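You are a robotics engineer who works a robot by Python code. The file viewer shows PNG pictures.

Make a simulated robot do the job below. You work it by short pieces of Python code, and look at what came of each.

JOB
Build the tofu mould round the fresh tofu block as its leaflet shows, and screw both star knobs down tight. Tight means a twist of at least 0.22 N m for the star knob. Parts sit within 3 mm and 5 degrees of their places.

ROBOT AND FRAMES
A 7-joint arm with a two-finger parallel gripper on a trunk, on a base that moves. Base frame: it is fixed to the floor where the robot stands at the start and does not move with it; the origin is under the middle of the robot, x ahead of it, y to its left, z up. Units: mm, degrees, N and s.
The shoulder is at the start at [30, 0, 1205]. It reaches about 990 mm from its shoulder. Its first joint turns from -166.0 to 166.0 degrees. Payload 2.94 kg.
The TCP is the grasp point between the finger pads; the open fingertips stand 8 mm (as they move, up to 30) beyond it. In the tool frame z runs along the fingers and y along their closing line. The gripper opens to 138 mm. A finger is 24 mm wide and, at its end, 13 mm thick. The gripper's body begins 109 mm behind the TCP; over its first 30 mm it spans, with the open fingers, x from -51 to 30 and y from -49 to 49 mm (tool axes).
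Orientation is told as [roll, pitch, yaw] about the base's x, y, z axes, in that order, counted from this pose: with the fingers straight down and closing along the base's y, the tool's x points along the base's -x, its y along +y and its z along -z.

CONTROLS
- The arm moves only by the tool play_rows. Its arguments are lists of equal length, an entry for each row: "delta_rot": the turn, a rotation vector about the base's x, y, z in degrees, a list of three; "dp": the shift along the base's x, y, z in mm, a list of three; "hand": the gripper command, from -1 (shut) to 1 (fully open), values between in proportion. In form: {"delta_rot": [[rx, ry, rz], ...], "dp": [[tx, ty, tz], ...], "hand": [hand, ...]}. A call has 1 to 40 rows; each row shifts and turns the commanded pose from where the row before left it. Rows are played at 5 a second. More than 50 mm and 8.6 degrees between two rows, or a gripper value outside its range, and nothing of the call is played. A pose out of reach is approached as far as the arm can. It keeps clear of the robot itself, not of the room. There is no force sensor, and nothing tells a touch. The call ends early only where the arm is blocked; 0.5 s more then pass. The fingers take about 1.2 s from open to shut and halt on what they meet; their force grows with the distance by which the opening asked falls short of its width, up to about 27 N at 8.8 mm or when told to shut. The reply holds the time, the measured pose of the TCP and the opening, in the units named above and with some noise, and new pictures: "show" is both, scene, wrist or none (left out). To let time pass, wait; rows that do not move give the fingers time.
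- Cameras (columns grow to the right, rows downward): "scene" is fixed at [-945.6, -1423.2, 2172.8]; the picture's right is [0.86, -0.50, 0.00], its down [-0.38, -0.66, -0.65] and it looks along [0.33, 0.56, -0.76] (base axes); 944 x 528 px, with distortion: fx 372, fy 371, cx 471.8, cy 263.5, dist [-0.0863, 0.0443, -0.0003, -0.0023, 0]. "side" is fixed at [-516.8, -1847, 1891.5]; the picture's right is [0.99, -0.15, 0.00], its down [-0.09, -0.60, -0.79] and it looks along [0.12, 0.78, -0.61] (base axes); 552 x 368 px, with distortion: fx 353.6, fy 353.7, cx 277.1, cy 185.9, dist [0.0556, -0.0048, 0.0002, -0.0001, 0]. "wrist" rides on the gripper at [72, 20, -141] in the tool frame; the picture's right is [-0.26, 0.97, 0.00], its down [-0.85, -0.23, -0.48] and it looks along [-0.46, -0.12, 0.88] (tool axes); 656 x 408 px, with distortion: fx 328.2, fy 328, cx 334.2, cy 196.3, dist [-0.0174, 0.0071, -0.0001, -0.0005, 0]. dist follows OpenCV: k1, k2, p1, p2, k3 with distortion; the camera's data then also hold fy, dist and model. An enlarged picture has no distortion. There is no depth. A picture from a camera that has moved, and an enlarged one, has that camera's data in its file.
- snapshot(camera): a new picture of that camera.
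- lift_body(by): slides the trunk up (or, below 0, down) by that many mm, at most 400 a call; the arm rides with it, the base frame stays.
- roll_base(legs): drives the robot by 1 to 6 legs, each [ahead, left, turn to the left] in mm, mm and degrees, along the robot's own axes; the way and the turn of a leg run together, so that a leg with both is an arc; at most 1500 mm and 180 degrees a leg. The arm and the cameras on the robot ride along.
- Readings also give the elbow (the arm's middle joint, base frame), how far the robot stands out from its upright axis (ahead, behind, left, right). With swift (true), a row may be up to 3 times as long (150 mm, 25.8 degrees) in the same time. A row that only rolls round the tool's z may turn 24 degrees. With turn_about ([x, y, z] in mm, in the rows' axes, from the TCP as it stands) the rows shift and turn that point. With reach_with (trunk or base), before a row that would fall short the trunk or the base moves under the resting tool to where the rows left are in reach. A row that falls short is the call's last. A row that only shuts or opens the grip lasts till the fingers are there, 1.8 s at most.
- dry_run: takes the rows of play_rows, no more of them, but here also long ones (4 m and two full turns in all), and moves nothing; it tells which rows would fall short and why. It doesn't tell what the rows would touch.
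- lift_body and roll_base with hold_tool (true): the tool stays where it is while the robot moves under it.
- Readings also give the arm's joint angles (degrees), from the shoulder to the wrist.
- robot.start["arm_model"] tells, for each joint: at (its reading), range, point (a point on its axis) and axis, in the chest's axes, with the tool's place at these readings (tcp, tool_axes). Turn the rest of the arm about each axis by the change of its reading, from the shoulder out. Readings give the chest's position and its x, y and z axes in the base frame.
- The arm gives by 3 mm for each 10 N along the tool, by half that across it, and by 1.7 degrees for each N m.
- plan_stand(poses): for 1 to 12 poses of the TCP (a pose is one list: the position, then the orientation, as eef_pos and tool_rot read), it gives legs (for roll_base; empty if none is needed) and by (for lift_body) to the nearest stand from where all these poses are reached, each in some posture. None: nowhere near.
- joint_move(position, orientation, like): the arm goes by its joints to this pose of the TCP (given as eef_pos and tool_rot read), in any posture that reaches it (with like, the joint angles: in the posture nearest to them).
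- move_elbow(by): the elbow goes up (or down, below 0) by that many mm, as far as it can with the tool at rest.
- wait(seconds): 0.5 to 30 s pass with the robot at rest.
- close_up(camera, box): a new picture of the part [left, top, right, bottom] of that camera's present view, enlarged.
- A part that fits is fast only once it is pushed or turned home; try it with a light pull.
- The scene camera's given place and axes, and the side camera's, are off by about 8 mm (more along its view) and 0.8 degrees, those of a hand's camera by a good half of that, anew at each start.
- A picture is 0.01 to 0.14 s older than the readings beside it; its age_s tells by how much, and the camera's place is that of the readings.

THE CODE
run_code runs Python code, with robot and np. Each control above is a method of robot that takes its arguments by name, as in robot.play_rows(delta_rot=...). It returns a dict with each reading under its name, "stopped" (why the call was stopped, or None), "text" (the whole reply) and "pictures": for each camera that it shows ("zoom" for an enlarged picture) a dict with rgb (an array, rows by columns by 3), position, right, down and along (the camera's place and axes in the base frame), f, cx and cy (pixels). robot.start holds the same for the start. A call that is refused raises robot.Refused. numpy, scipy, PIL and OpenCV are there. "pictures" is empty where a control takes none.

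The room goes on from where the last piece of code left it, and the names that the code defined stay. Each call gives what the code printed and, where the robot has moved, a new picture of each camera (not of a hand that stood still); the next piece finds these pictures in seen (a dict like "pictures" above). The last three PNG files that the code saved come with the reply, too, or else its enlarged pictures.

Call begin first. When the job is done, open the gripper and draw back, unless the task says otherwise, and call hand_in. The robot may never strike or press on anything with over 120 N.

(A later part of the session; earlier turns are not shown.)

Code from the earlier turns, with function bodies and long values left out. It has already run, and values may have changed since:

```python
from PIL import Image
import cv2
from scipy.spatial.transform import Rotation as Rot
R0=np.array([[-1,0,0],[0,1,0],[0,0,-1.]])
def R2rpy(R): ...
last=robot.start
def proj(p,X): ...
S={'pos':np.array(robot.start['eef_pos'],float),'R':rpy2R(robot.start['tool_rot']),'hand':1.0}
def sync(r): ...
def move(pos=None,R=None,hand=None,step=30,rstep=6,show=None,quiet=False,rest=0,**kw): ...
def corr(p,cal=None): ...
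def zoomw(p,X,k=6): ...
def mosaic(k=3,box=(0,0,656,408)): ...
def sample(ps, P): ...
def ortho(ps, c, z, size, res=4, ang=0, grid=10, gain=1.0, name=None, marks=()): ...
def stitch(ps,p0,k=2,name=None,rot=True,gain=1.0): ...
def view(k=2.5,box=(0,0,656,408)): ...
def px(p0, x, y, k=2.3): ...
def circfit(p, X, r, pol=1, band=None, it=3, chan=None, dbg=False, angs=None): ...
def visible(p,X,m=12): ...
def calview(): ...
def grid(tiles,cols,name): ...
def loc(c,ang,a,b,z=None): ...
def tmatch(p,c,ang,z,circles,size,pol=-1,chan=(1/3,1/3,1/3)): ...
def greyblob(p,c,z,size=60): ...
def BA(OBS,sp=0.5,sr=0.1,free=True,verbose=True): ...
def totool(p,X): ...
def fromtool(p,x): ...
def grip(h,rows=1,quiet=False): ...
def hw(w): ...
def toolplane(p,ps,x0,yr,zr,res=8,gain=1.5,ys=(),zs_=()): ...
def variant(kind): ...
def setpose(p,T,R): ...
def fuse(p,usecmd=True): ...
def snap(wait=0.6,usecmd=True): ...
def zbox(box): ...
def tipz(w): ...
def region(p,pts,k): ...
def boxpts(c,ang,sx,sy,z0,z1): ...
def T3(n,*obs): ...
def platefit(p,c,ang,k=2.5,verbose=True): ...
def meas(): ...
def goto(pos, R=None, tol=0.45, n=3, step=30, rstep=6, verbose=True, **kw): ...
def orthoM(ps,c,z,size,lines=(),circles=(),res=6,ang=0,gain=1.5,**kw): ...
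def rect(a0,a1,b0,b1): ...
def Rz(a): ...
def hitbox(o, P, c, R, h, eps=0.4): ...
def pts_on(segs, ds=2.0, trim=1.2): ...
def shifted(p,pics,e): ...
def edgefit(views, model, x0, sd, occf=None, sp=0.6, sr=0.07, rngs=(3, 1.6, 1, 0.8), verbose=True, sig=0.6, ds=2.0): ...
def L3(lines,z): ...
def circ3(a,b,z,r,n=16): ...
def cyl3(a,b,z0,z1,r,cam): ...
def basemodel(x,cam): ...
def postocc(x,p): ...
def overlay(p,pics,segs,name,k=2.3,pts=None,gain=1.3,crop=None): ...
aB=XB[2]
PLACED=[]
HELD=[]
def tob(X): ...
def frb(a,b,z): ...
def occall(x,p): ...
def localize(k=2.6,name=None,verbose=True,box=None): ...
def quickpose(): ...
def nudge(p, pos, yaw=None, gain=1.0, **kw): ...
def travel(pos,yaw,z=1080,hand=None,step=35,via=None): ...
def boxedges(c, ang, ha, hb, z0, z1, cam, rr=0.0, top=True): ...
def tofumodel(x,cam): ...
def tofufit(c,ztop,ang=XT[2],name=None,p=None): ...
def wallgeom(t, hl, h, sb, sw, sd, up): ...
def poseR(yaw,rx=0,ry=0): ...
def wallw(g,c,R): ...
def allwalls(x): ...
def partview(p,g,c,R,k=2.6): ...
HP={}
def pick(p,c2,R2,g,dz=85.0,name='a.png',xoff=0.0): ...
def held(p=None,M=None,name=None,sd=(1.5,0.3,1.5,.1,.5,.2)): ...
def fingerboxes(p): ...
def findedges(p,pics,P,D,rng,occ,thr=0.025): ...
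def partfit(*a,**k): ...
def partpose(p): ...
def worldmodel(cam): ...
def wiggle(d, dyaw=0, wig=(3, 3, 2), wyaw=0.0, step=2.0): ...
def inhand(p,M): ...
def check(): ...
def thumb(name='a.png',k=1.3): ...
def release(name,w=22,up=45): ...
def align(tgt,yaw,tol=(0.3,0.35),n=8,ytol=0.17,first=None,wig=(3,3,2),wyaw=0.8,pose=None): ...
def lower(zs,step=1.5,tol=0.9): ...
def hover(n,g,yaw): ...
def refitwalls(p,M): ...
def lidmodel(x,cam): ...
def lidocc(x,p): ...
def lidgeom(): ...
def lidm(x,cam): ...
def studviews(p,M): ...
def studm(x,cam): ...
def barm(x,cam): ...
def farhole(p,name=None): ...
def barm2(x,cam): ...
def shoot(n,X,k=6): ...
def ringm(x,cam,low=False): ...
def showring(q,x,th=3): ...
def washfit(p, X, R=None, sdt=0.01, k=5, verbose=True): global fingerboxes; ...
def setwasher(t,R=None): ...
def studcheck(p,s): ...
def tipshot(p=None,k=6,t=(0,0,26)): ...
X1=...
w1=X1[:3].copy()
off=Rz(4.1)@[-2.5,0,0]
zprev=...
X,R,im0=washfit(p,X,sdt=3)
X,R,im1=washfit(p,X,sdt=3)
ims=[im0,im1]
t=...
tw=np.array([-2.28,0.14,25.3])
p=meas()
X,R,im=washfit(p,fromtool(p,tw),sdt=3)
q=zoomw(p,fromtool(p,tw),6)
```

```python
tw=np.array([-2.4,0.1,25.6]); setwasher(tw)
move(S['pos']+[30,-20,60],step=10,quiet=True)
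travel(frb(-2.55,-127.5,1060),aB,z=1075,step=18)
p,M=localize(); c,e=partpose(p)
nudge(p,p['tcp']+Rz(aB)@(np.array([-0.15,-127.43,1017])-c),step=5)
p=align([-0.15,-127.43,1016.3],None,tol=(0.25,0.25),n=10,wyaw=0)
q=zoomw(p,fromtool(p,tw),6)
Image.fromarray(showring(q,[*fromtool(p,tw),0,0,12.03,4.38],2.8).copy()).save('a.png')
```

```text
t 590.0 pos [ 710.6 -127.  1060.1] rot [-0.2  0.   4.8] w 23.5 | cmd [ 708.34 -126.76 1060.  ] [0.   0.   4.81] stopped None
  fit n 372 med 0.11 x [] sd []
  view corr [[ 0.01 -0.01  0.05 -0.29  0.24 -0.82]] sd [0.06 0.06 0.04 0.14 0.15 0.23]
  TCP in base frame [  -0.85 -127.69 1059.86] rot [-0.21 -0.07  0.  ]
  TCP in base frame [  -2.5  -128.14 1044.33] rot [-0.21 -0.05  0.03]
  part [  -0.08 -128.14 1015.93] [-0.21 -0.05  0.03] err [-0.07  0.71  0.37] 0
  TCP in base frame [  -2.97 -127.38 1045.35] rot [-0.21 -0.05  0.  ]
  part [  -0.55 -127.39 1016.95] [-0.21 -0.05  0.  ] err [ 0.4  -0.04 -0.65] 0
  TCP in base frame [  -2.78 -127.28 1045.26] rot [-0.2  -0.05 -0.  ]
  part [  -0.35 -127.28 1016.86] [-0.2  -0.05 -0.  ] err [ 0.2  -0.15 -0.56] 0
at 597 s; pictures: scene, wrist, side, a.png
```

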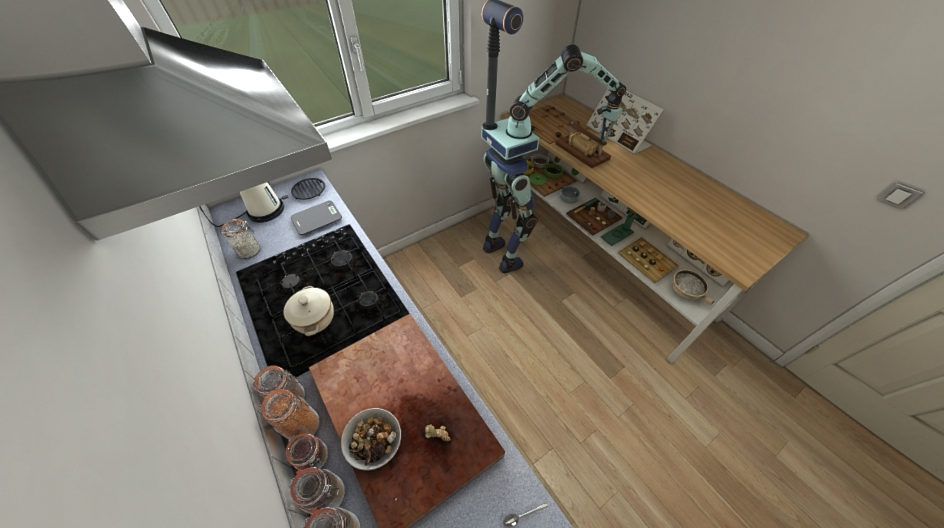

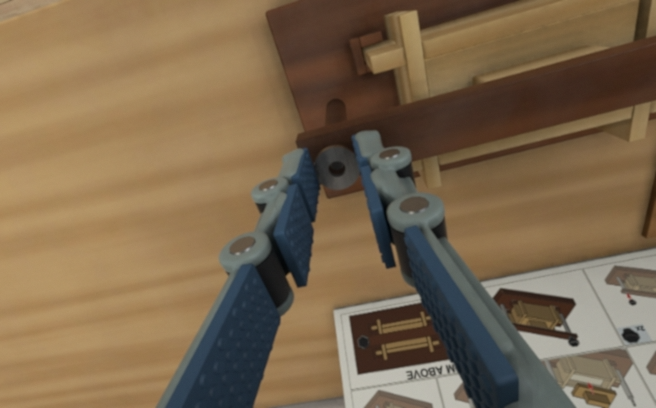

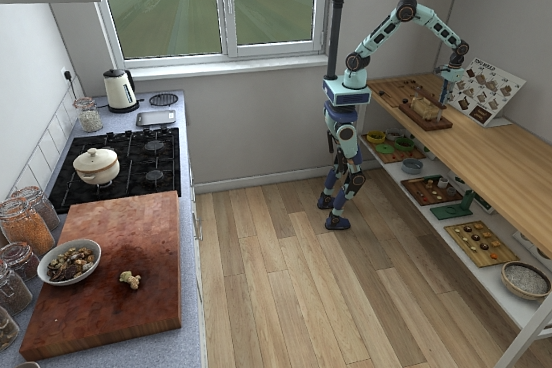

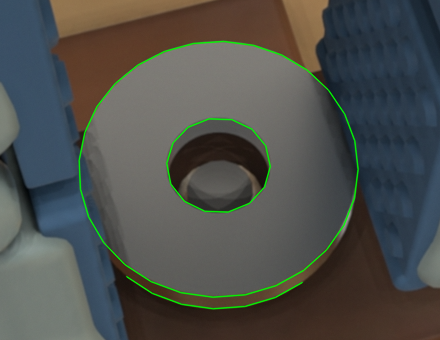

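```python
ims=[]
for dz in(-3,-2,-2):
    move(S['pos']+[0,0,dz],step=0.7,quiet=True); p,M=localize(verbose=False); print(partpose(p)[0]); ims.append(showring(zoomw(p,fromtool(p,tw),6),[*fromtool(p,tw),0,0,12.03,4.38],2.8))
grid(ims,3,'a.png')
```

```text
TCP in base frame [  -2.42 -127.41 1041.43] rot [-0.22 -0.07  0.  ]
[   0.01 -127.42 1013.03]
  TCP in base frame [  -2.3  -127.46 1039.91] rot [-0.23 -0.07 -0.  ]
[   0.14 -127.48 1011.52]
  TCP in base frame [  -2.2  -127.59 1037.81] rot [-0.21 -0.03  0.01]
[   0.21 -127.59 1009.41]
at 602 s; pictures: scene, wrist, side, a.png
```

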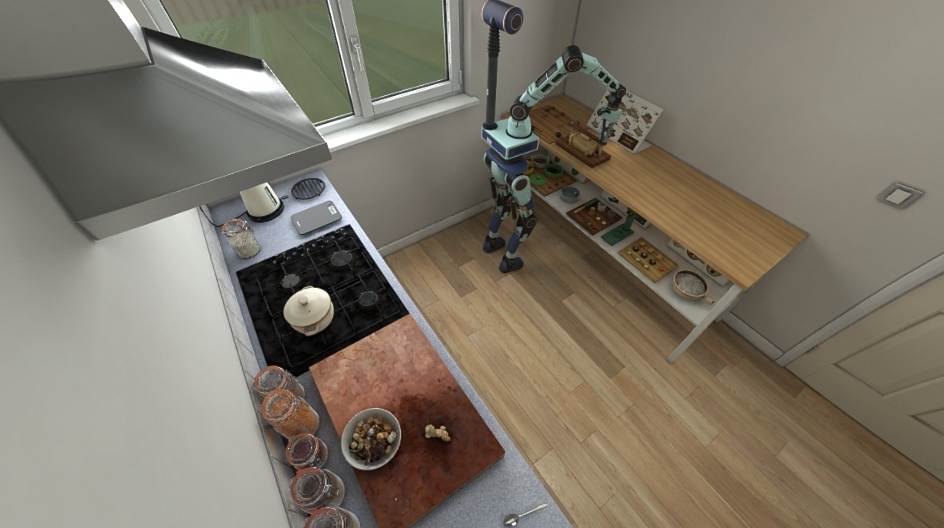

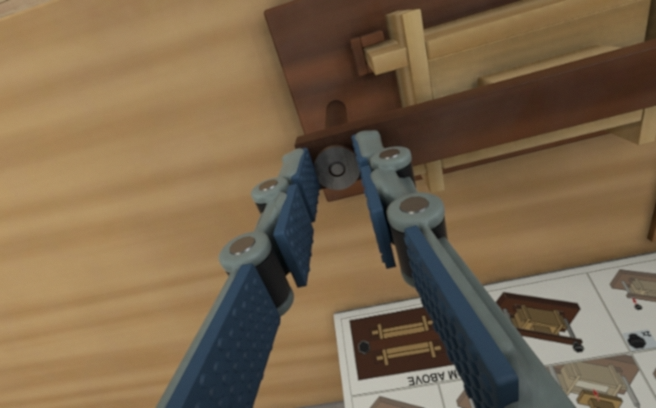

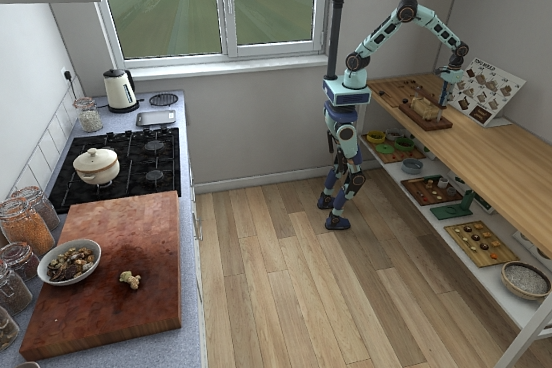

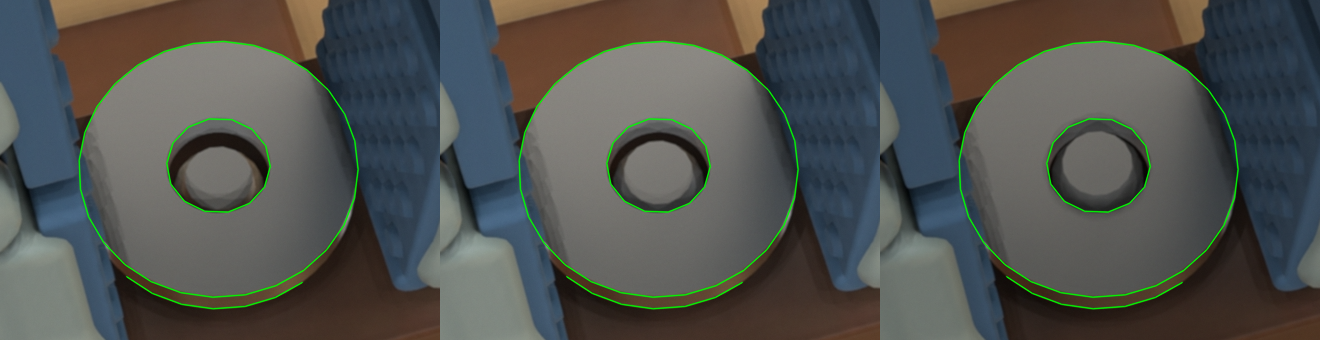

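```python
move(S['pos']+[0,0,-7.5],step=0.8,quiet=True); p,M=localize(verbose=False); print(partpose(p)[0])
assert partpose(p)[0][2]<1003
grip(hw(32),3,quiet=True); HELD[:]=[]
move(S['pos']+[0,0,30],step=5,quiet=True)
p,M=localize(verbose=False); X,R,im=washfit(p,frb(-0.15,-127.43,1003.5)); print(tob(X))
KV={'k1':[],'k2':[]}; k1=np.array([566,358,890.]); k2=np.array([671.5,210,890.]); ims=[im]
def kshoot(names):
    p=meas()
    for n,X in names:
        q=zoomw(p,X-[0,0,8],4); KV[n].append((p,[q])); ims.append(np.asarray(q['rgb'])[::-1,::-1])
travel([590,270,1000],4.1,z=1080,hand=1); kshoot([('k2',k2)])
move([560,350,960],[0,0,4.1],quiet=True); kshoot([('k1',k1)])
move([480,355,930],[0,-25,4.1],step=20,rstep=4,quiet=True); kshoot([('k1',k1)])
move([560,300,990],[0,0,4.1],step=20,rstep=4,quiet=True)
move([600,320,970],[0,0,-70],rstep=8,quiet=True); kshoot([('k2',k2),('k1',k1)])
grid([i[20:400,90:570] for i in ims],3,'a.png')
```

```text
TCP in base frame [  -2.57 -127.82 1029.9 ] rot [-0.25 -0.08  0.01]
[  -0.13 -127.85 1001.5 ]
  TCP in base frame [  -2.7  -127.93 1059.81] rot [-0.22 -0.06  0.03]
  washer [ 710.66 -126.88 1004.66] in tool [-2.4   0.33 55.15] normal [-0. -0. -1.] n 38 w 31.5
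[  -0.25 -127.82 1004.66]
t 612.6 pos [589.8 269.5 999.3] rot [-0.2  0.2  3.9] w 138.0 | cmd [ 590.  270. 1000.] [0.  0.  4.1] stopped None
STOPPED time: 616.7
eef_pos: [497.2, 354.8, 935.4]
tool_rot: [-0.1, -19.5, 4.3]
grip_width: 138.0
joint angles: [-54.4, 21.6, 4.6, 146.5, -88.9, 17.5, 141.3]
elbow: [359.1, 252.4, 1527.9]
out of reach, approached as far as the arm can: row 6 (row 6: joint 4 at its end (1 is at the shoulder); short by 6.0 mm and 2.0 degrees)
joints allow a turn about the tool's z of: [30.0, -310.0]
trunk travel left (down, up): [-425.0, 29.0]
robot x, y, heading: [239.2, 117.9, 0.2]
stands out: [283.0, 283.0, 328.0, 283.0]
chest position: [236.2, 117.5, 1204.2]
chest axes: [[1.0, -0.0014, 0.0], [0.0014, 1.0, 0.0], [0.0, 0.0, 1.0]]
Traceback (most recent call last):
  File "code87", line 14, in <module>
    move([480,355,930],[0,-25,4.1],step=20,rstep=4,quiet=True); kshoot([('k1',k1)])
    ~~~~^^^^^^^^^^^^^^^^^^^^^^^^^^^^^^^^^^^^^^^^^^^^^^^^^^^^^^
  File "code9", line 18, in move
    raise RuntimeError('stopped')
RuntimeError: stopped
at 617 s; pictures: scene, wrist, side, 1813_zoom.png, 1819_zoom.png, 1823_zoom.png
```

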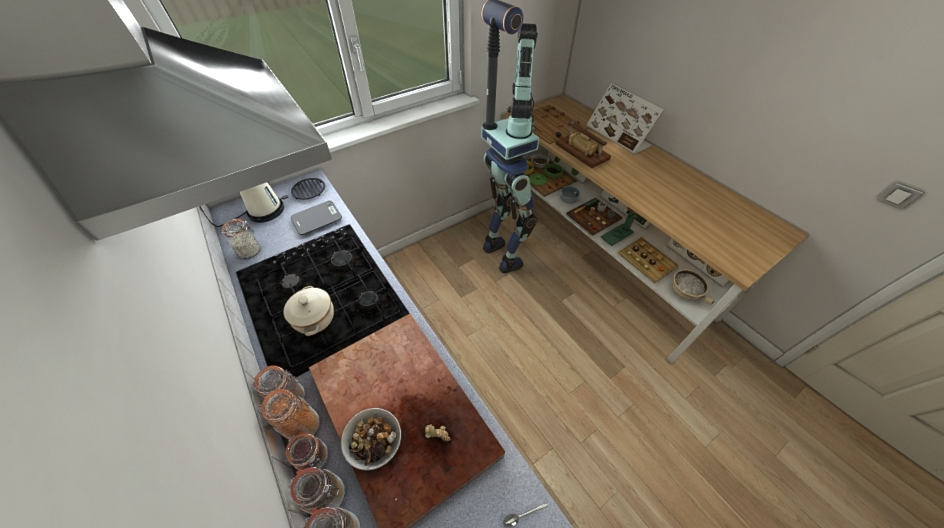

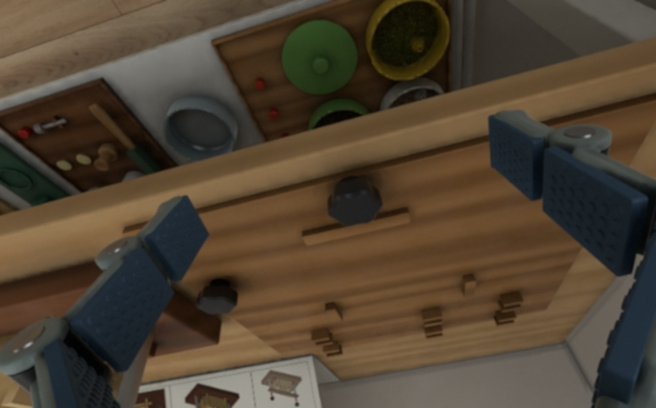

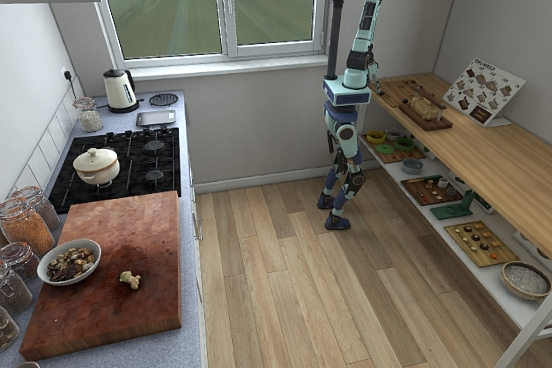

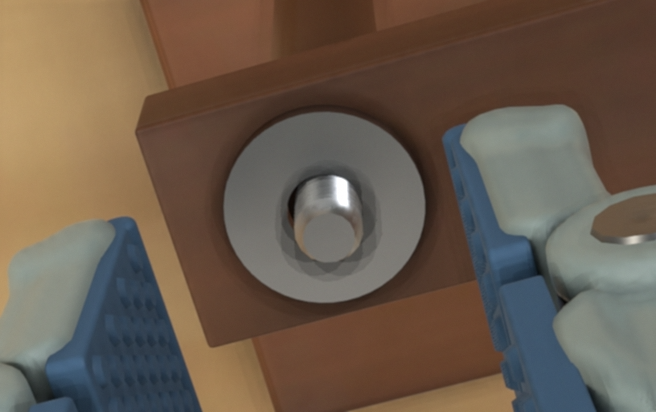

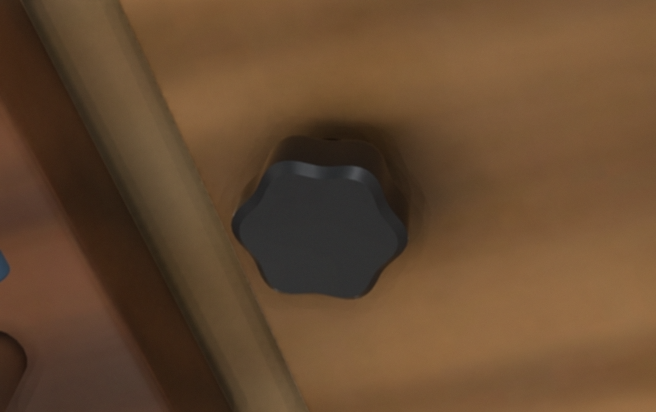

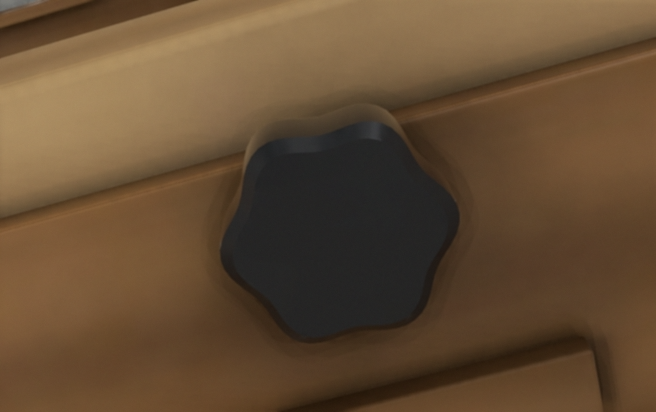

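```python
kshoot([('k1',k1),('k2',k2)])
move([570,350,990],[0,0,4.1],step=20,rstep=4,quiet=True); print(last['joint angles'])
move([640,320,970],[0,0,-60],rstep=8,quiet=True); kshoot([('k2',k2)]); print(last['joint angles'])
move([600,320,970],[0,0,30],rstep=8,quiet=True)
move([590,300,970],[0,0,100],rstep=8,quiet=True); kshoot([('k1',k1)]); print(last['joint angles'])
grid([np.clip(i[20:400,90:570]*1.8,0,255).astype(np.uint8) for i in ims[3:]],2,'a.png')
```

```text
[-7.7, 23.4, 34.0, 125.7, -22.2, 36.7, 53.3]
[-14.5, 28.3, 16.3, 117.5, -12.8, 36.0, 99.4]
[17.8, 33.5, 55.0, 128.0, -44.7, 40.2, -30.8]
at 627 s; pictures: scene, wrist, side, a.png
```

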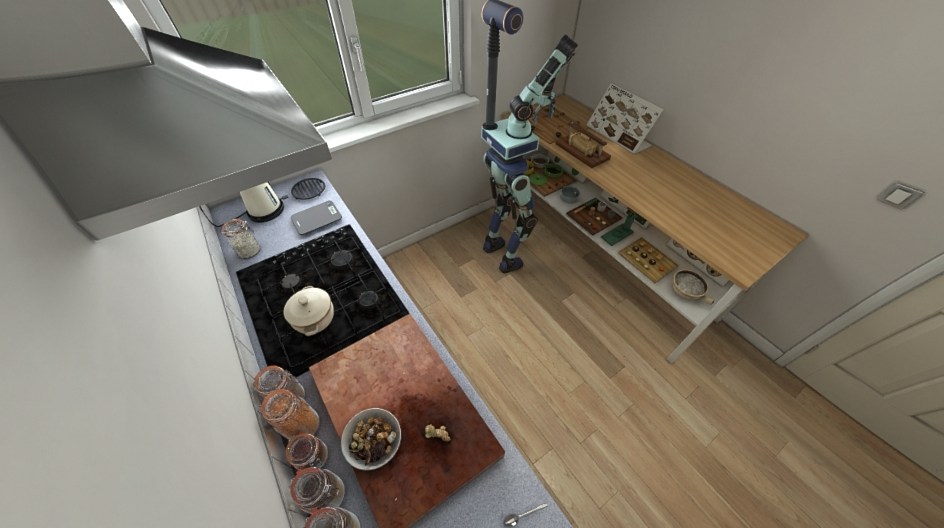

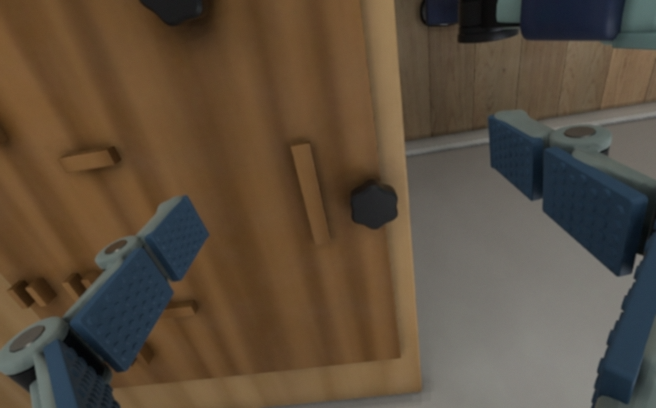

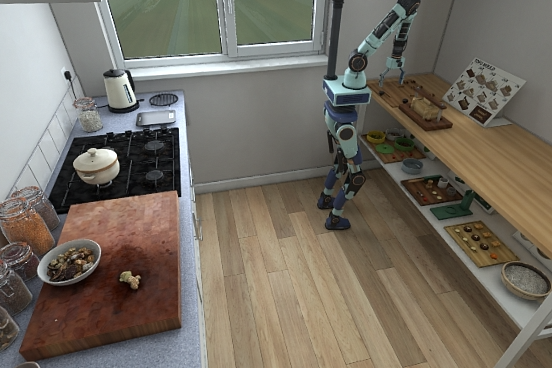

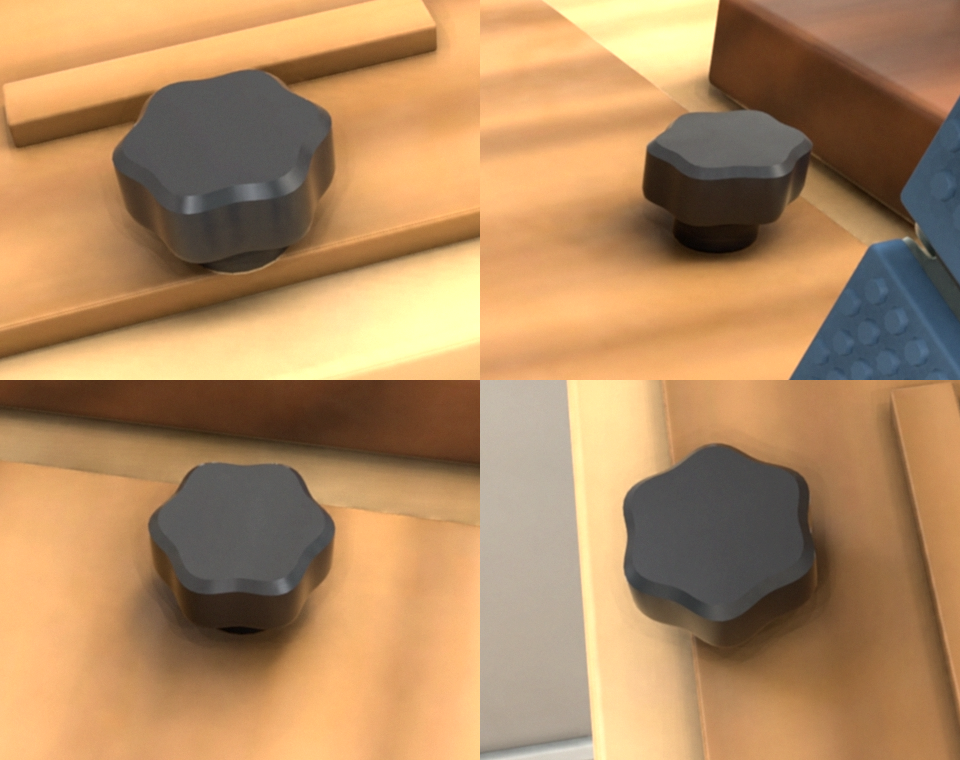

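```python
def darkblob(p,c,z,size=70):
    res=4; im=ortho(p,c,z,(size,size),res=res,grid=0).astype(np.float32)
    m=((im[...,2]>0.85*im[...,0])&(im[...,2]<1.3*im[...,0])&(im.sum(-1)>30)&(im.sum(-1)<260)).astype(np.uint8); m=cv2.morphologyEx(m,cv2.MORPH_OPEN,np.ones((5,5)))
    n,lab,st,ce=cv2.connectedComponentsWithStats(m); k=1+np.argmax(st[1:,4])
    ys,xs=np.where(lab==k); a=size/2-(ys+.5)/res; b=size/2-(xs+.5)/res; a0,b0=a.mean(),b.mean(); zz=(a-a0)+1j*(b-b0)
    return loc(c,0,a0,b0,z),np.degrees(np.angle((zz**6).sum()))/6
def star(r0,r1,z,phi,n=48,c=0):
    t=np.linspace(0,2*np.pi,n+1); r=r0+r1*np.cos(6*t); P=np.stack([r*np.cos(t+np.radians(phi)),r*np.sin(t+np.radians(phi)),np.full_like(t,z)],1)
    return np.stack([P[:-1],P[1:]],1)
def knobm(x,cam,R=np.eye(3)):
    c=np.array(x[:3]); phi,r0,r1,ch,cz=x[3:8]; d=(R.T@(cam-c))[:2]; d/=np.linalg.norm(d)
    top=star(r0-ch,r1,0,phi); out=star(r0,r1,-cz,phi); t=np.linspace(0,2*np.pi,49)[:-1]+np.radians(KPHI[0]); near=(np.cos(t)*d[0]+np.sin(t)*d[1])>-0.2
    return np.concatenate([top,out[near]])@R.T+c
KX={}
for n,X in(('k1',k1),('k2',k2)):
    bl=[darkblob(M_[0],X,894) for p_,M_ in KV[n]]; print(n,bl)
    c=np.mean([b[0] for b in bl],0); ph=np.degrees(np.angle(sum(np.exp(6j*np.radians(b[1])) for b in bl)))/6; KPHI=[ph]
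    KX[n],vs,dbg=edgefit(KV[n],knobm,[c[0],c[1],894.5,ph,19.5,1.3,1.8,1.8],[2,2,3,3,2,.5,.5,.5],None,rngs=(3,2,1.2,.8,.6),sig=0.2)
    if n=='k1': t1=[]
    for p_,M_ in vs[1:]:
        q=M_[0]; im=np.clip(np.asarray(q['rgb'])*1.8,0,255).astype(np.uint8)
        x=KX[n]; sg=np.concatenate([knobm(x,q['position']),star(x[4],x[5],-14,x[3])+x[:3],np.array(circ3(x[0],x[1],869.2,10))])
        for s in sg:
            a,b=np.round(proj(q,s)*16).astype(int); cv2.line(im,tuple(map(int,a)),tuple(map(int,b)),(0,255,0),1,cv2.LINE_AA,4)
        t1.append(im[::-1,::-1][40:380,130:530])
grid(t1,4,'a.png')
```

```text
k1 [(array([566.57, 359.17, 894.  ]), np.float64(-29.886713069199885)), (array([564.15, 359.29, 894.  ]), np.float64(-28.470465373765574)), (array([566.98, 358.06, 894.  ]), np.float64(-29.56954505206662))]
  fit n 223 med 0.01 x [567.1  359.29 892.47 -29.84  17.97   1.32  -0.03   0.14] sd [0.43 0.37 0.69 0.18 0.07 0.02 0.04 0.09]
  view corr [[ 0.01  0.01  0.01 -0.67  0.27 -0.11]
 [ 0.01  0.03 -0.    0.72  0.04 -0.18]
 [ 0.    0.01 -0.   -0.16 -0.35  0.37]] sd [0.07 0.07 0.07 0.36 0.38 0.42]
k2 [(array([669.67, 210.35, 894.  ]), np.float64(12.58579822994846)), (array([668.38, 209.79, 894.  ]), np.float64(12.82244124853083)), (array([670.6 , 210.03, 894.  ]), np.float64(12.771220590300032))]
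  fit n 210 med 0.01 x [670.82 209.34 892.65  12.58  17.97   1.3   -0.02   0.06] sd [0.59 0.55 0.72 0.2  0.07 0.03 0.05 0.07]
  view corr [[-0.02 -0.   -0.01 -0.48 -0.34  0.47]
 [ 0.02 -0.    0.02  0.56  0.21 -0.01]
 [ 0.02  0.   -0.   -0.19  0.2  -0.38]] sd [0.07 0.07 0.07 0.41 0.41 0.47]
at 627 s; pictures: a.png
```

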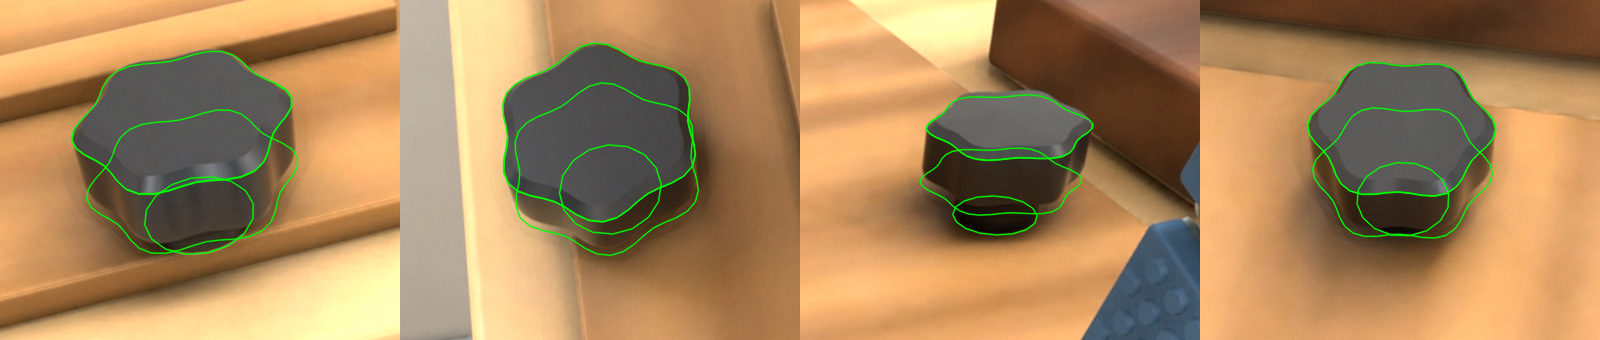

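```python
def knobfit(p,X,phi,R=None,k=4,sdt=0.01,sdz=2,verbose=True,rngs=(2.5,1.5,.8,.5),sdphi=3):
    # X: centre of the head's outline (23.3 mm above the knob's foot); phi: world direction of a lobe
    R=np.eye(3) if R is None else R; X=np.array(X,float); q=zoomw(p,X,k); base=star(17.97,1.31,0,0)
    RR=lambda x:R@Rot.from_rotvec([x[4],x[5],0],degrees=True).as_matrix()@Rz(phi+x[3])
    d=(p['position']-X)[:2]; d/=np.linalg.norm(d); mid=(base.mean(1)@RR(np.zeros(6)).T)[:,:2]/18; base=base[mid@d>-0.75]
    m=lambda x,cam: base@RR(x).T+X+x[:3]
    global fingerboxes
    fb=fingerboxes; fingerboxes=lambda p:[(fromtool(p,[0,s*(p['w']/2+7.3),tipz(p['w'])-40]),p['Rt'],np.array([12.5,7,40.]),0) for s in(-1,1)]
    try: x,vs,dbg=edgefit([(p,[q])],m,np.zeros(6),[1.5,1.5,sdz,sdphi,sdt,sdt],None,sp=0.001,sr=0.001,rngs=rngs,sig=0.15,verbose=False)
    finally: fingerboxes=fb
    X=X+x[:3]; phi=phi+x[3]; rel=(phi-R2rpy(p['Rt'])[2]+30)%60-30
    if verbose: print('  knob',X,'phi %.2f'%phi,'in tool',totool(p,X),'rel %.2f'%rel,'tilt',x[4:],'n',len(dbg[0]),'w',p['w'])
    im=np.clip(np.asarray(q['rgb'])*1.6,0,255).astype(np.uint8)
    for s in m(x,0):
        a,b=np.round(proj(q,s)*16).astype(int); cv2.line(im,tuple(map(int,a)),tuple(map(int,b)),(0,255,0),1,cv2.LINE_AA,4)
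    return X,phi,im[::-1,::-1]
def kapproach(n,yaw,via):
    X=KX[n][:3].copy(); phi=KX[n][3]
    move([*via,990],[0,0,yaw],hand=hw(48),rstep=8,quiet=True); move([X[0],X[1],990],step=15,quiet=True); move([X[0],X[1],935],step=10,quiet=True)
    p=meas(); X,phi,im0=knobfit(p,X,phi)
    nudge(p,X+[0,0,12.4],step=4)
    for k in range(7):
        p=meas(); X,phi,im=knobfit(p,X,phi); t=totool(p,X); t[0]+=(t[2]-12.4)*0; rel=(phi-R2rpy(p['Rt'])[2]+30)%60-30
        if abs(t[0])<0.25 and abs(t[1])<0.5 and abs(rel)<0.8: break
        wiggle(Rz(aB).T@(p['Rt']@[t[0]*0.7,t[1]*0.7,t[2]-12.4]),rel*0.8,wig=(-2,1.5,1))
    return p,X,phi,im
p,X,phi,im=kapproach('k2',12.6,[640,270])
Image.fromarray(im.copy()).save('a.png')
```

```text
knob [670.73 209.23 893.08] phi 12.48 in tool [-0.73  0.81 41.96] rel -0.09 tilt [ 0. -0.] n 37 w 48.0
  knob [670.75 209.22 893.05] phi 12.57 in tool [ 0.63  0.28 12.36] rel -0.10 tilt [ 0. -0.] n 37 w 48.0
  knob [670.86 209.36 892.58] phi 12.53 in tool [ 0.33  0.16 12.38] rel -0.15 tilt [ 0. -0.] n 37 w 48.0
  knob [672.3  209.36 892.64] phi 12.53 in tool [-0.   -0.15 12.44] rel 0.36 tilt [ 0. -0.] n 37 w 48.0
at 641 s; pictures: scene, wrist, side, a.png
```

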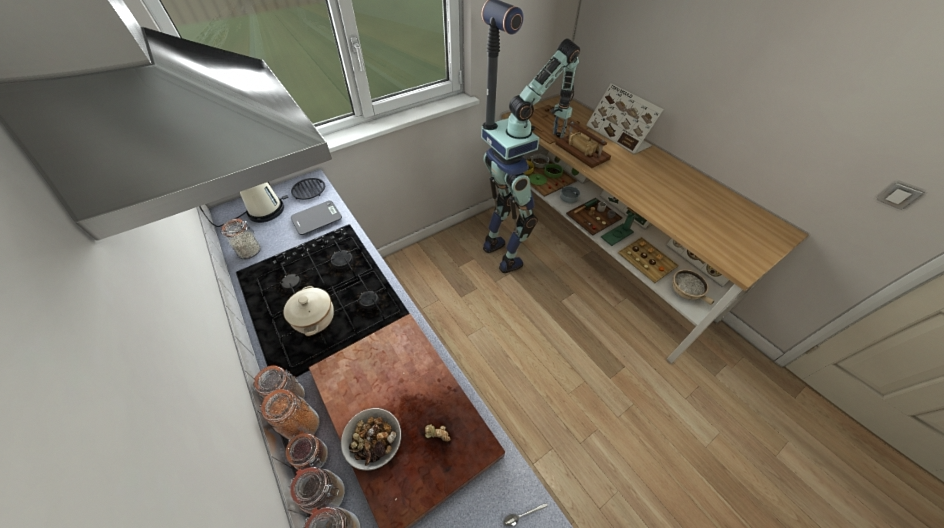

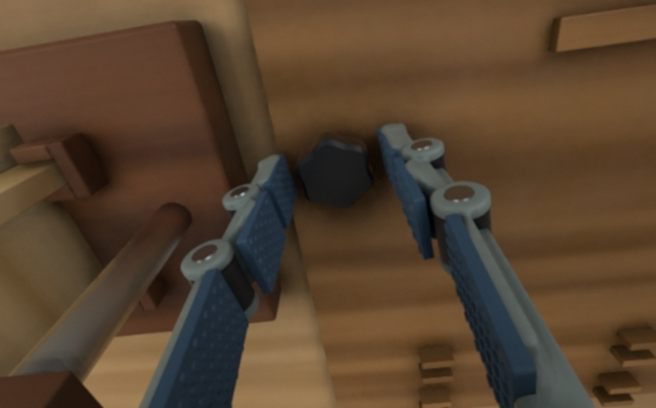

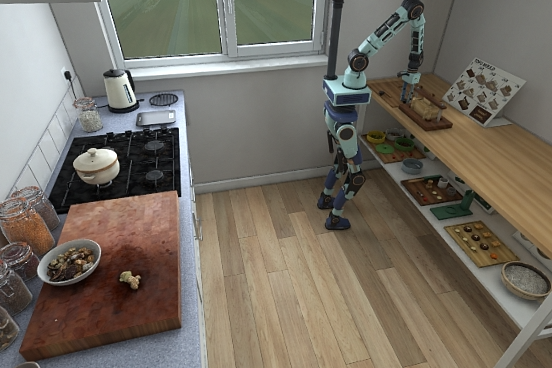

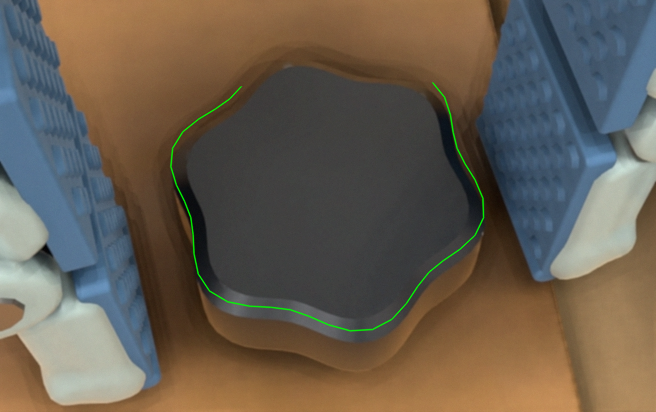

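```python
_kf=knobfit
def knobfit(p,X,phi,R=None,k=4,draw=False,**kw):
    X,phi,im=_kf(p,X,phi,R,k,**kw)
    if draw:
        q=zoomw(p,X,k); im=np.clip(np.asarray(q['rgb'])*1.6,0,255).astype(np.uint8)
        for s in star(17.97,1.31,0,phi)+X:
            a,b=np.round(proj(q,s)*16).astype(int); cv2.line(im,tuple(map(int,a)),tuple(map(int,b)),(0,255,0),1,cv2.LINE_AA,4)
        im=im[::-1,::-1]
    return X,phi,im
def kgrab(X,phi):
    grip(hw(41),2,quiet=True); grip(hw(37.5),2,quiet=True); grip(hw(28),3)
    p=meas(); X,phi,im0=knobfit(p,X,phi,draw=True); t=totool(p,X); y0=R2rpy(p['Rt'])[2]
    move(S['pos']+[0,0,8],step=2,quiet=True); move(S['pos']+[0,0,20],step=6,quiet=True)
    p=meas(); X,phi,im=knobfit(p,fromtool(p,t),phi+R2rpy(p['Rt'])[2]-y0,draw=True,sdt=2); t=totool(p,X)
    grid([im0,im],2,'a.png'); return p,t
p,tk=kgrab(X,phi)
```

```text
t 643.2 pos [671.8 208.7 904.9] rot [-0.1 -0.1 12.1] w 38.2 | cmd [670.   209.38 905.53] [ 0.   0.  12.4] stopped None
  knob [671.55 209.51 894.81] phi 12.41 in tool [ 0.7   0.17 10.22] rel 0.25 tilt [-0. -0.] n 36 w 38.2
  knob [670.12 208.64 922.33] phi 11.85 in tool [0.9  0.16 9.68] rel -0.26 tilt [-3.66  0.2 ] n 37 w 38.2
at 647 s; pictures: scene, wrist, side, a.png
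```

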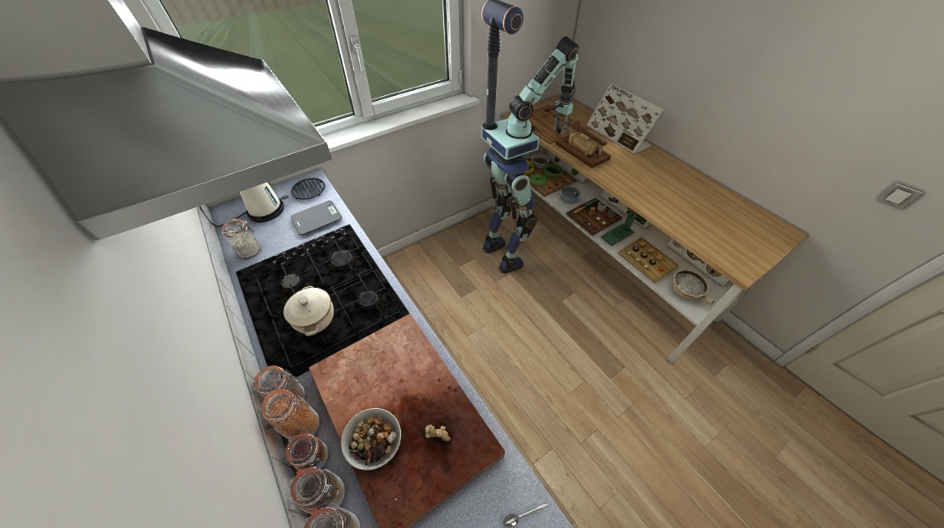

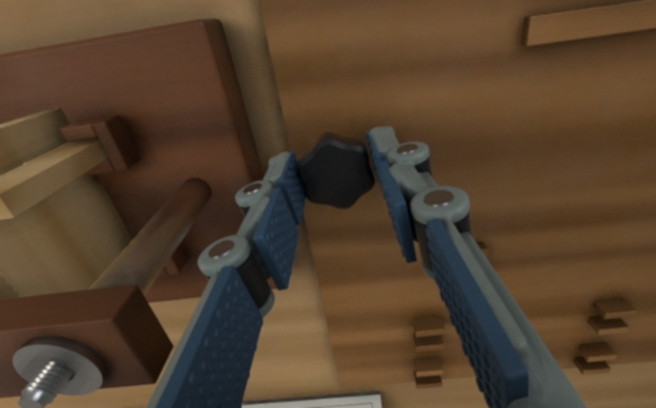

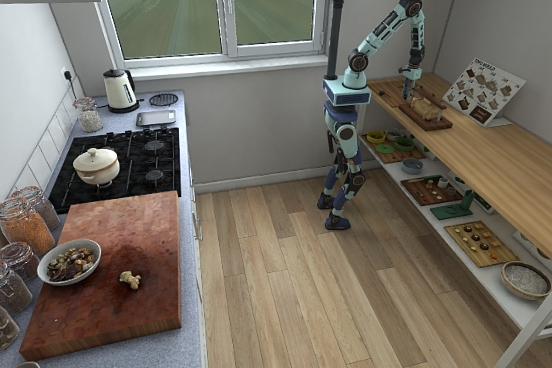

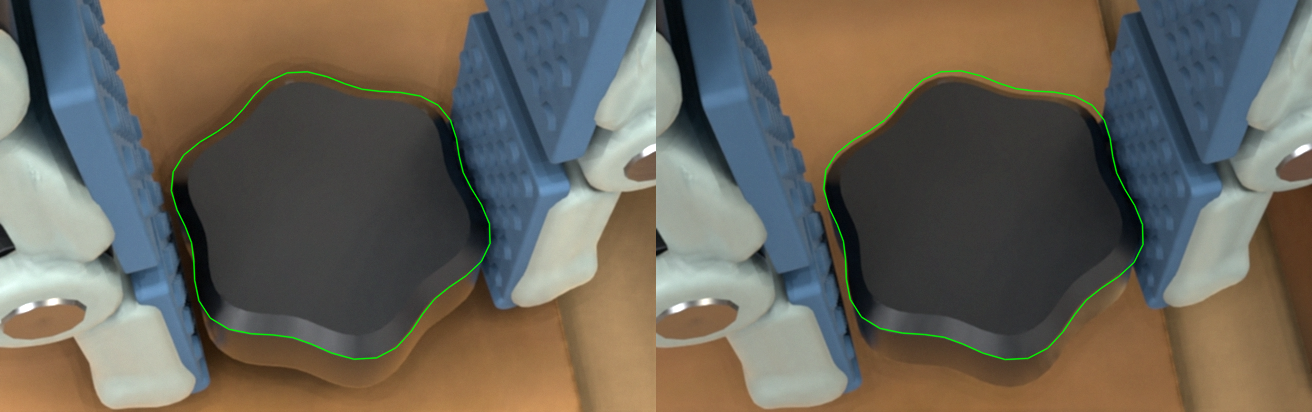

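```python
def knobsegs(g,c,R,cam):
    r0,r1,ch,cz,hz,bch=g; d=(R.T@(cam-c))[:2]; d/=np.linalg.norm(d); out=[]
    for rr,z,lim in((r0-ch,cz,-2),(r0,0,-0.6),(r0-bch,-hz,0.45)):
        s=star(rr,r1,z,0); mid=star(18,0,0,0).mean(1)[:,:2]/18; out.append(s[mid@KD[0]>lim] if lim>-1 else s)
    return np.concatenate(out)@R.T+c
KD=[np.array([1.,0])]
def kfull(p,pics,X,phi,g,sdg,sdt,rngs=(1.2,.8,.5),sdx=(1,1,2)):
    d=Rz(phi).T@(p['position']-X); KD[0]=d[:2]/np.linalg.norm(d[:2]); g=np.array(g,float)
    RR=lambda x:Rot.from_rotvec([x[4],x[5],0],degrees=True).as_matrix()@Rz(phi+x[3])
    m=lambda x,cam: knobsegs(g+x[6:],X+x[:3],RR(x),cam)
    global fingerboxes
    fb=fingerboxes; fingerboxes=lambda p:[(fromtool(p,[0,s*(p['w']/2+7.3),tipz(p['w'])-40]),p['Rt'],np.array([12.5,7,40.]),0) for s in(-1,1)]
    try: x,vs,dbg=edgefit([(p,pics)],m,np.zeros(12),[*sdx,2,sdt,sdt,*sdg],None,sp=0.001,sr=0.001,rngs=rngs,sig=0.15,verbose=False)
    finally: fingerboxes=fb
    q=pics[0]; im=(255*np.clip(np.asarray(q['rgb'])/160,0,1)**0.7).astype(np.uint8)
    for a in np.round(proj(q,dbg[0])*16).astype(int): cv2.circle(im,tuple(map(int,a)),16,(255,0,0),-1,cv2.LINE_AA,4)
    return X+x[:3],RR(x),g+x[6:],x,im[::-1,::-1]
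ims=[]
for n,i in(('k1',0),('k1',2),('k2',2)):
    p_,M_=KV[n][i]; X_,ph_,_=KX[n][:3],KX[n][3],0
    # centre first
    X_,R_,g_,x_,im=kfull(p_,M_,X_,ph_,[17.97,1.31,1.6,1.6,13,0],[.01,.01,.01,.01,.01,.01],0.01,rngs=(1.5,1),sdx=(1,1,.3))
    X_,R_,g_,x_,im=kfull(p_,M_,X_,ph_,[17.97,1.31,1.6,1.6,13,0],[.2,.05,.5,.5,2,.01],0.01,rngs=(1,.7,.5),sdx=(1,1,.1)); print(n,X_,g_); ims.append(im[20:400,110:550])
grid(ims,3,'a.png')
```

```text
k1 [568.01 359.   891.98] [18.03  1.26  1.97  2.12 10.47 -0.  ]
k1 [567.29 359.57 892.18] [17.97  1.27  1.9   2.22 10.37 -0.  ]
k2 [671.07 208.93 892.82] [17.99  1.26  1.91  2.21 11.12  0.  ]
at 647 s; pictures: a.png
```

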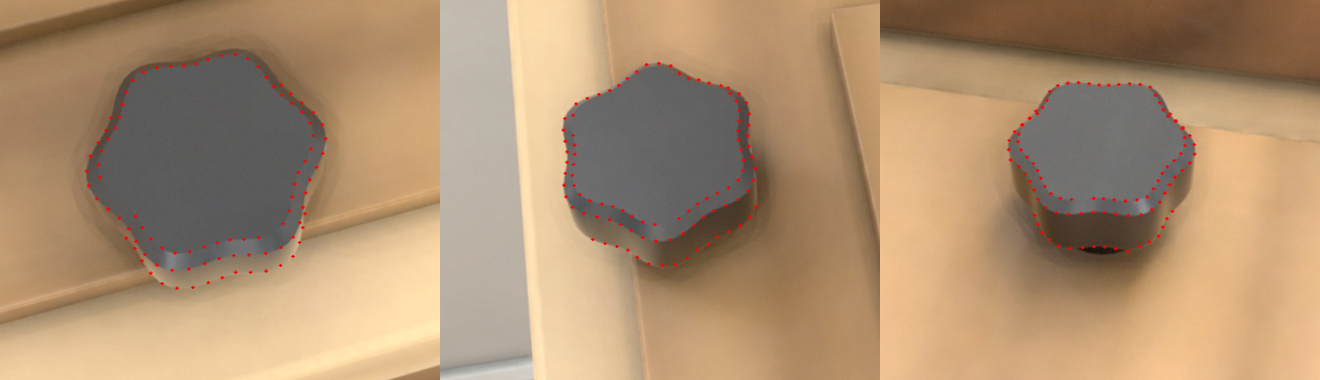

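```python
GK=[17.99,1.26,1.92,2.15,10.3,0]; Z6=[1e-3]*6
def kpose(p,X,phi,sdt=1.5,verbose=True):
    q=zoomw(p,X,4)
    X,R,g,x,im=kfull(p,[q],np.array(X,float),phi,GK,Z6,0.01,rngs=(1.6,1.2,.8)); phi=phi+x[3]
    X,R,g,x,im=kfull(p,[q],X,phi,GK,Z6,sdt,rngs=(.9,.6,.4)); phi=phi+x[3]
    if verbose: print('  knob',tob(X),'phi %.2f'%phi,'in tool',totool(p,X),'foot',totool(p,X-23.3*R[:,2]),'rel %.2f'%((phi-R2rpy(p['Rt'])[2]+30)%60-30),'tilt',x[4:6],'w',p['w'])
    return X,phi,R,im
p=meas(); X,phi,R,im=kpose(p,fromtool(p,[0.7,0.17,10.2]),R2rpy(p['Rt'])[2])
q=zoomw(p,fromtool(p,[12,0,20]),2.5)
im2=toolplane(p,[q],12,(-45,45),(-20,40),res=6,ys=(-19.1,0,19.1),zs_=(0,10,20,30))
grid([im,im2],2,'a.png')
```

```text
knob [-11.48 209.96 919.47] phi 12.47 in tool [-0.19  0.12 12.54] foot [-0.39  0.1  35.84] rel 0.36 tilt [ 0.01 -0.62] w 38.2
at 647 s; pictures: scene, wrist, side, a.png
```

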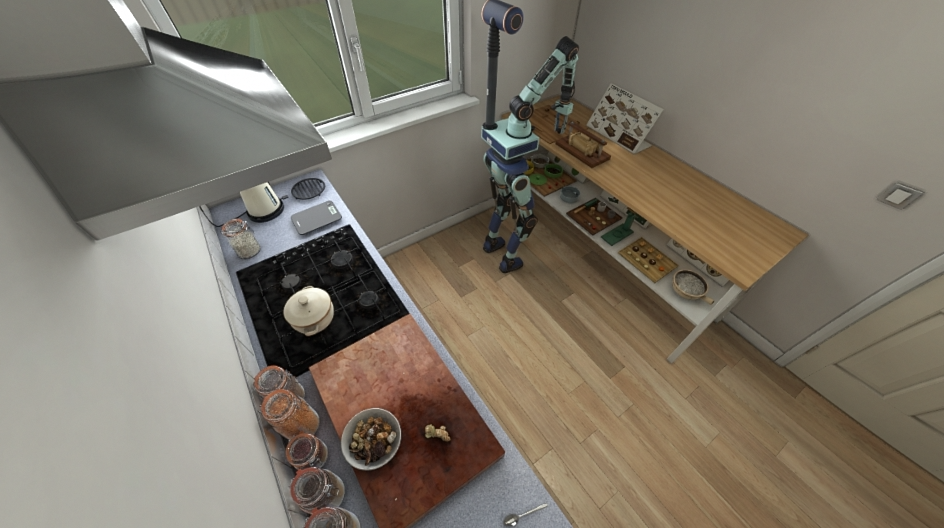

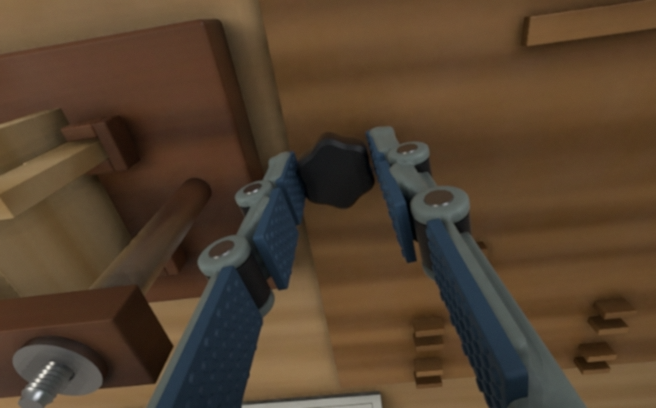

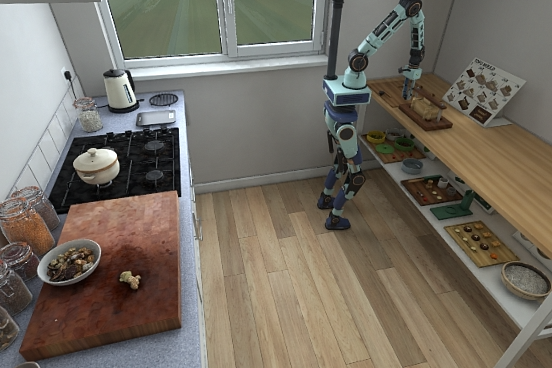

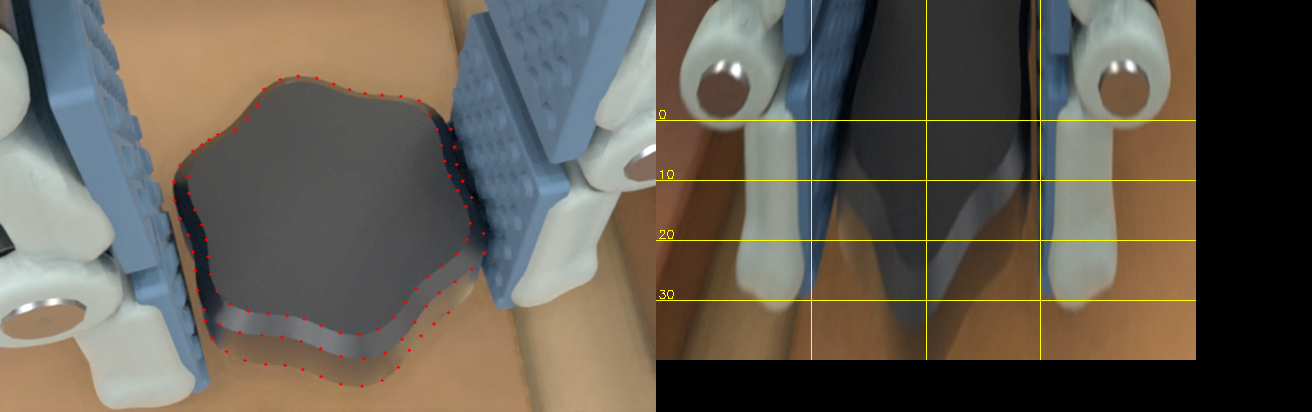

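```python
def setknob(t):
    HP.update(t=np.array(t,float)+[0,0,23.3],R=R0.T,g=None); HELD[:]=[(np.array(t)+[0,0,4.5],np.eye(3),[19,19,7]),(np.array(t)+[0,0,17],np.eye(3),[10,10,6.5])]
tk=np.array([-0.22,0.11,12.5]); setknob(tk)
PLACED.extend([(frb(0,s*127.4,1002),Rz(aB),np.array([12,12,1.5])) for s in(-1,1)])
move(S['pos']+[0,15,0],step=5,quiet=True)
travel(frb(-0.4,127.2,1062),aB,z=1085,step=18)
p,M=localize(); c,e=partpose(p)
nudge(p,p['tcp']+Rz(aB)@(np.array([-0.2,127.27,1017])-c),step=4)
p=align([-0.2,127.27,1016],None,tol=(0.25,0.25),n=10,wyaw=0)
X,phi,R,im=kpose(p,fromtool(p,tk),R2rpy(p['Rt'])[2]+0.36)
thumb()
```

```text
t 652.9 pos [ 689.4  128.6 1061.4] rot [-0.2 -0.2  4.9] w 38.2 | cmd [ 689.13  127.23 1062.  ] [0.   0.   4.81] stopped None
  fit n 625 med 0.14 x [] sd []
  view corr [[ 0.13 -0.08  0.08  1.34  0.02 -0.32]] sd [0.06 0.05 0.03 0.13 0.15 0.24]
  TCP in base frame [   0.94  127.36 1061.74] rot [-0.14 -0.26  0.13]
  TCP in base frame [  -0.14  126.83 1052.83] rot [-0.12 -0.28  0.14]
  part [   0.25  126.87 1017.03] [-0.12 -0.28  0.14] err [-0.45  0.4  -1.03] 0
  TCP in base frame [   0.03  127.44 1051.49] rot [-0.11 -0.3   0.14]
  part [   0.44  127.49 1015.69] [-0.11 -0.3   0.14] err [-0.64 -0.22  0.31] 0
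  TCP in base frame [  -0.83  126.92 1052.16] rot [-0.12 -0.29  0.13]
  part [  -0.43  126.96 1016.36] [-0.12 -0.29  0.13] err [ 0.23  0.31 -0.36] 0
  TCP in base frame [  -0.05  127.34 1051.93] rot [-0.13 -0.27  0.14]
  part [   0.34  127.37 1016.13] [-0.13 -0.27  0.14] err [-0.54 -0.1  -0.13] 0
  TCP in base frame [  -1.28  127.31 1051.43] rot [-0.1  -0.29  0.15]
  part [  -0.88  127.35 1015.63] [-0.1  -0.29  0.15] err [ 0.68 -0.08  0.37] 0
  TCP in base frame [  -0.51  126.92 1051.74] rot [-0.17 -0.25  0.13]
  part [  -0.13  126.93 1015.94] [-0.17 -0.25  0.13] err [-0.07  0.34  0.06] 0
  TCP in base frame [   0.08  127.63 1052.06] rot [-0.11 -0.24  0.14]
  part [   0.45  127.67 1016.26] [-0.11 -0.24  0.14] err [-0.65 -0.4  -0.26] 0
  TCP in base frame [  -0.28  126.75 1051.21] rot [-0.18 -0.23  0.13]
  part [   0.08  126.74 1015.41] [-0.18 -0.23  0.13] err [-0.28  0.53  0.59] 0
  TCP in base frame [  -0.71  127.73 1051.72] rot [-0.18 -0.24  0.13]
  part [  -0.34  127.73 1015.93] [-0.18 -0.24  0.13] err [ 0.14 -0.46  0.07] 0
  TCP in base frame [  -1.13  127.02 1051.73] rot [-0.12 -0.27  0.14]
  part [  -0.74  127.05 1015.93] [-0.12 -0.27  0.14] err [0.54 0.22 0.07] 0
  TCP in base frame [  -0.34  127.02 1051.74] rot [-0.23 -0.26  0.12]
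  part [   0.04  126.98 1015.95] [-0.23 -0.26  0.12] err [-0.24  0.29  0.05] 0
  knob [  -0.29  127.14 1039.62] phi 5.49 in tool [ 0.01  0.18 12.12] foot [ 0.02  0.4  35.42] rel 0.56 tilt [ 0.33 -0.2 ] w 38.2
at 681 s; pictures: scene, wrist, side, a.png
```

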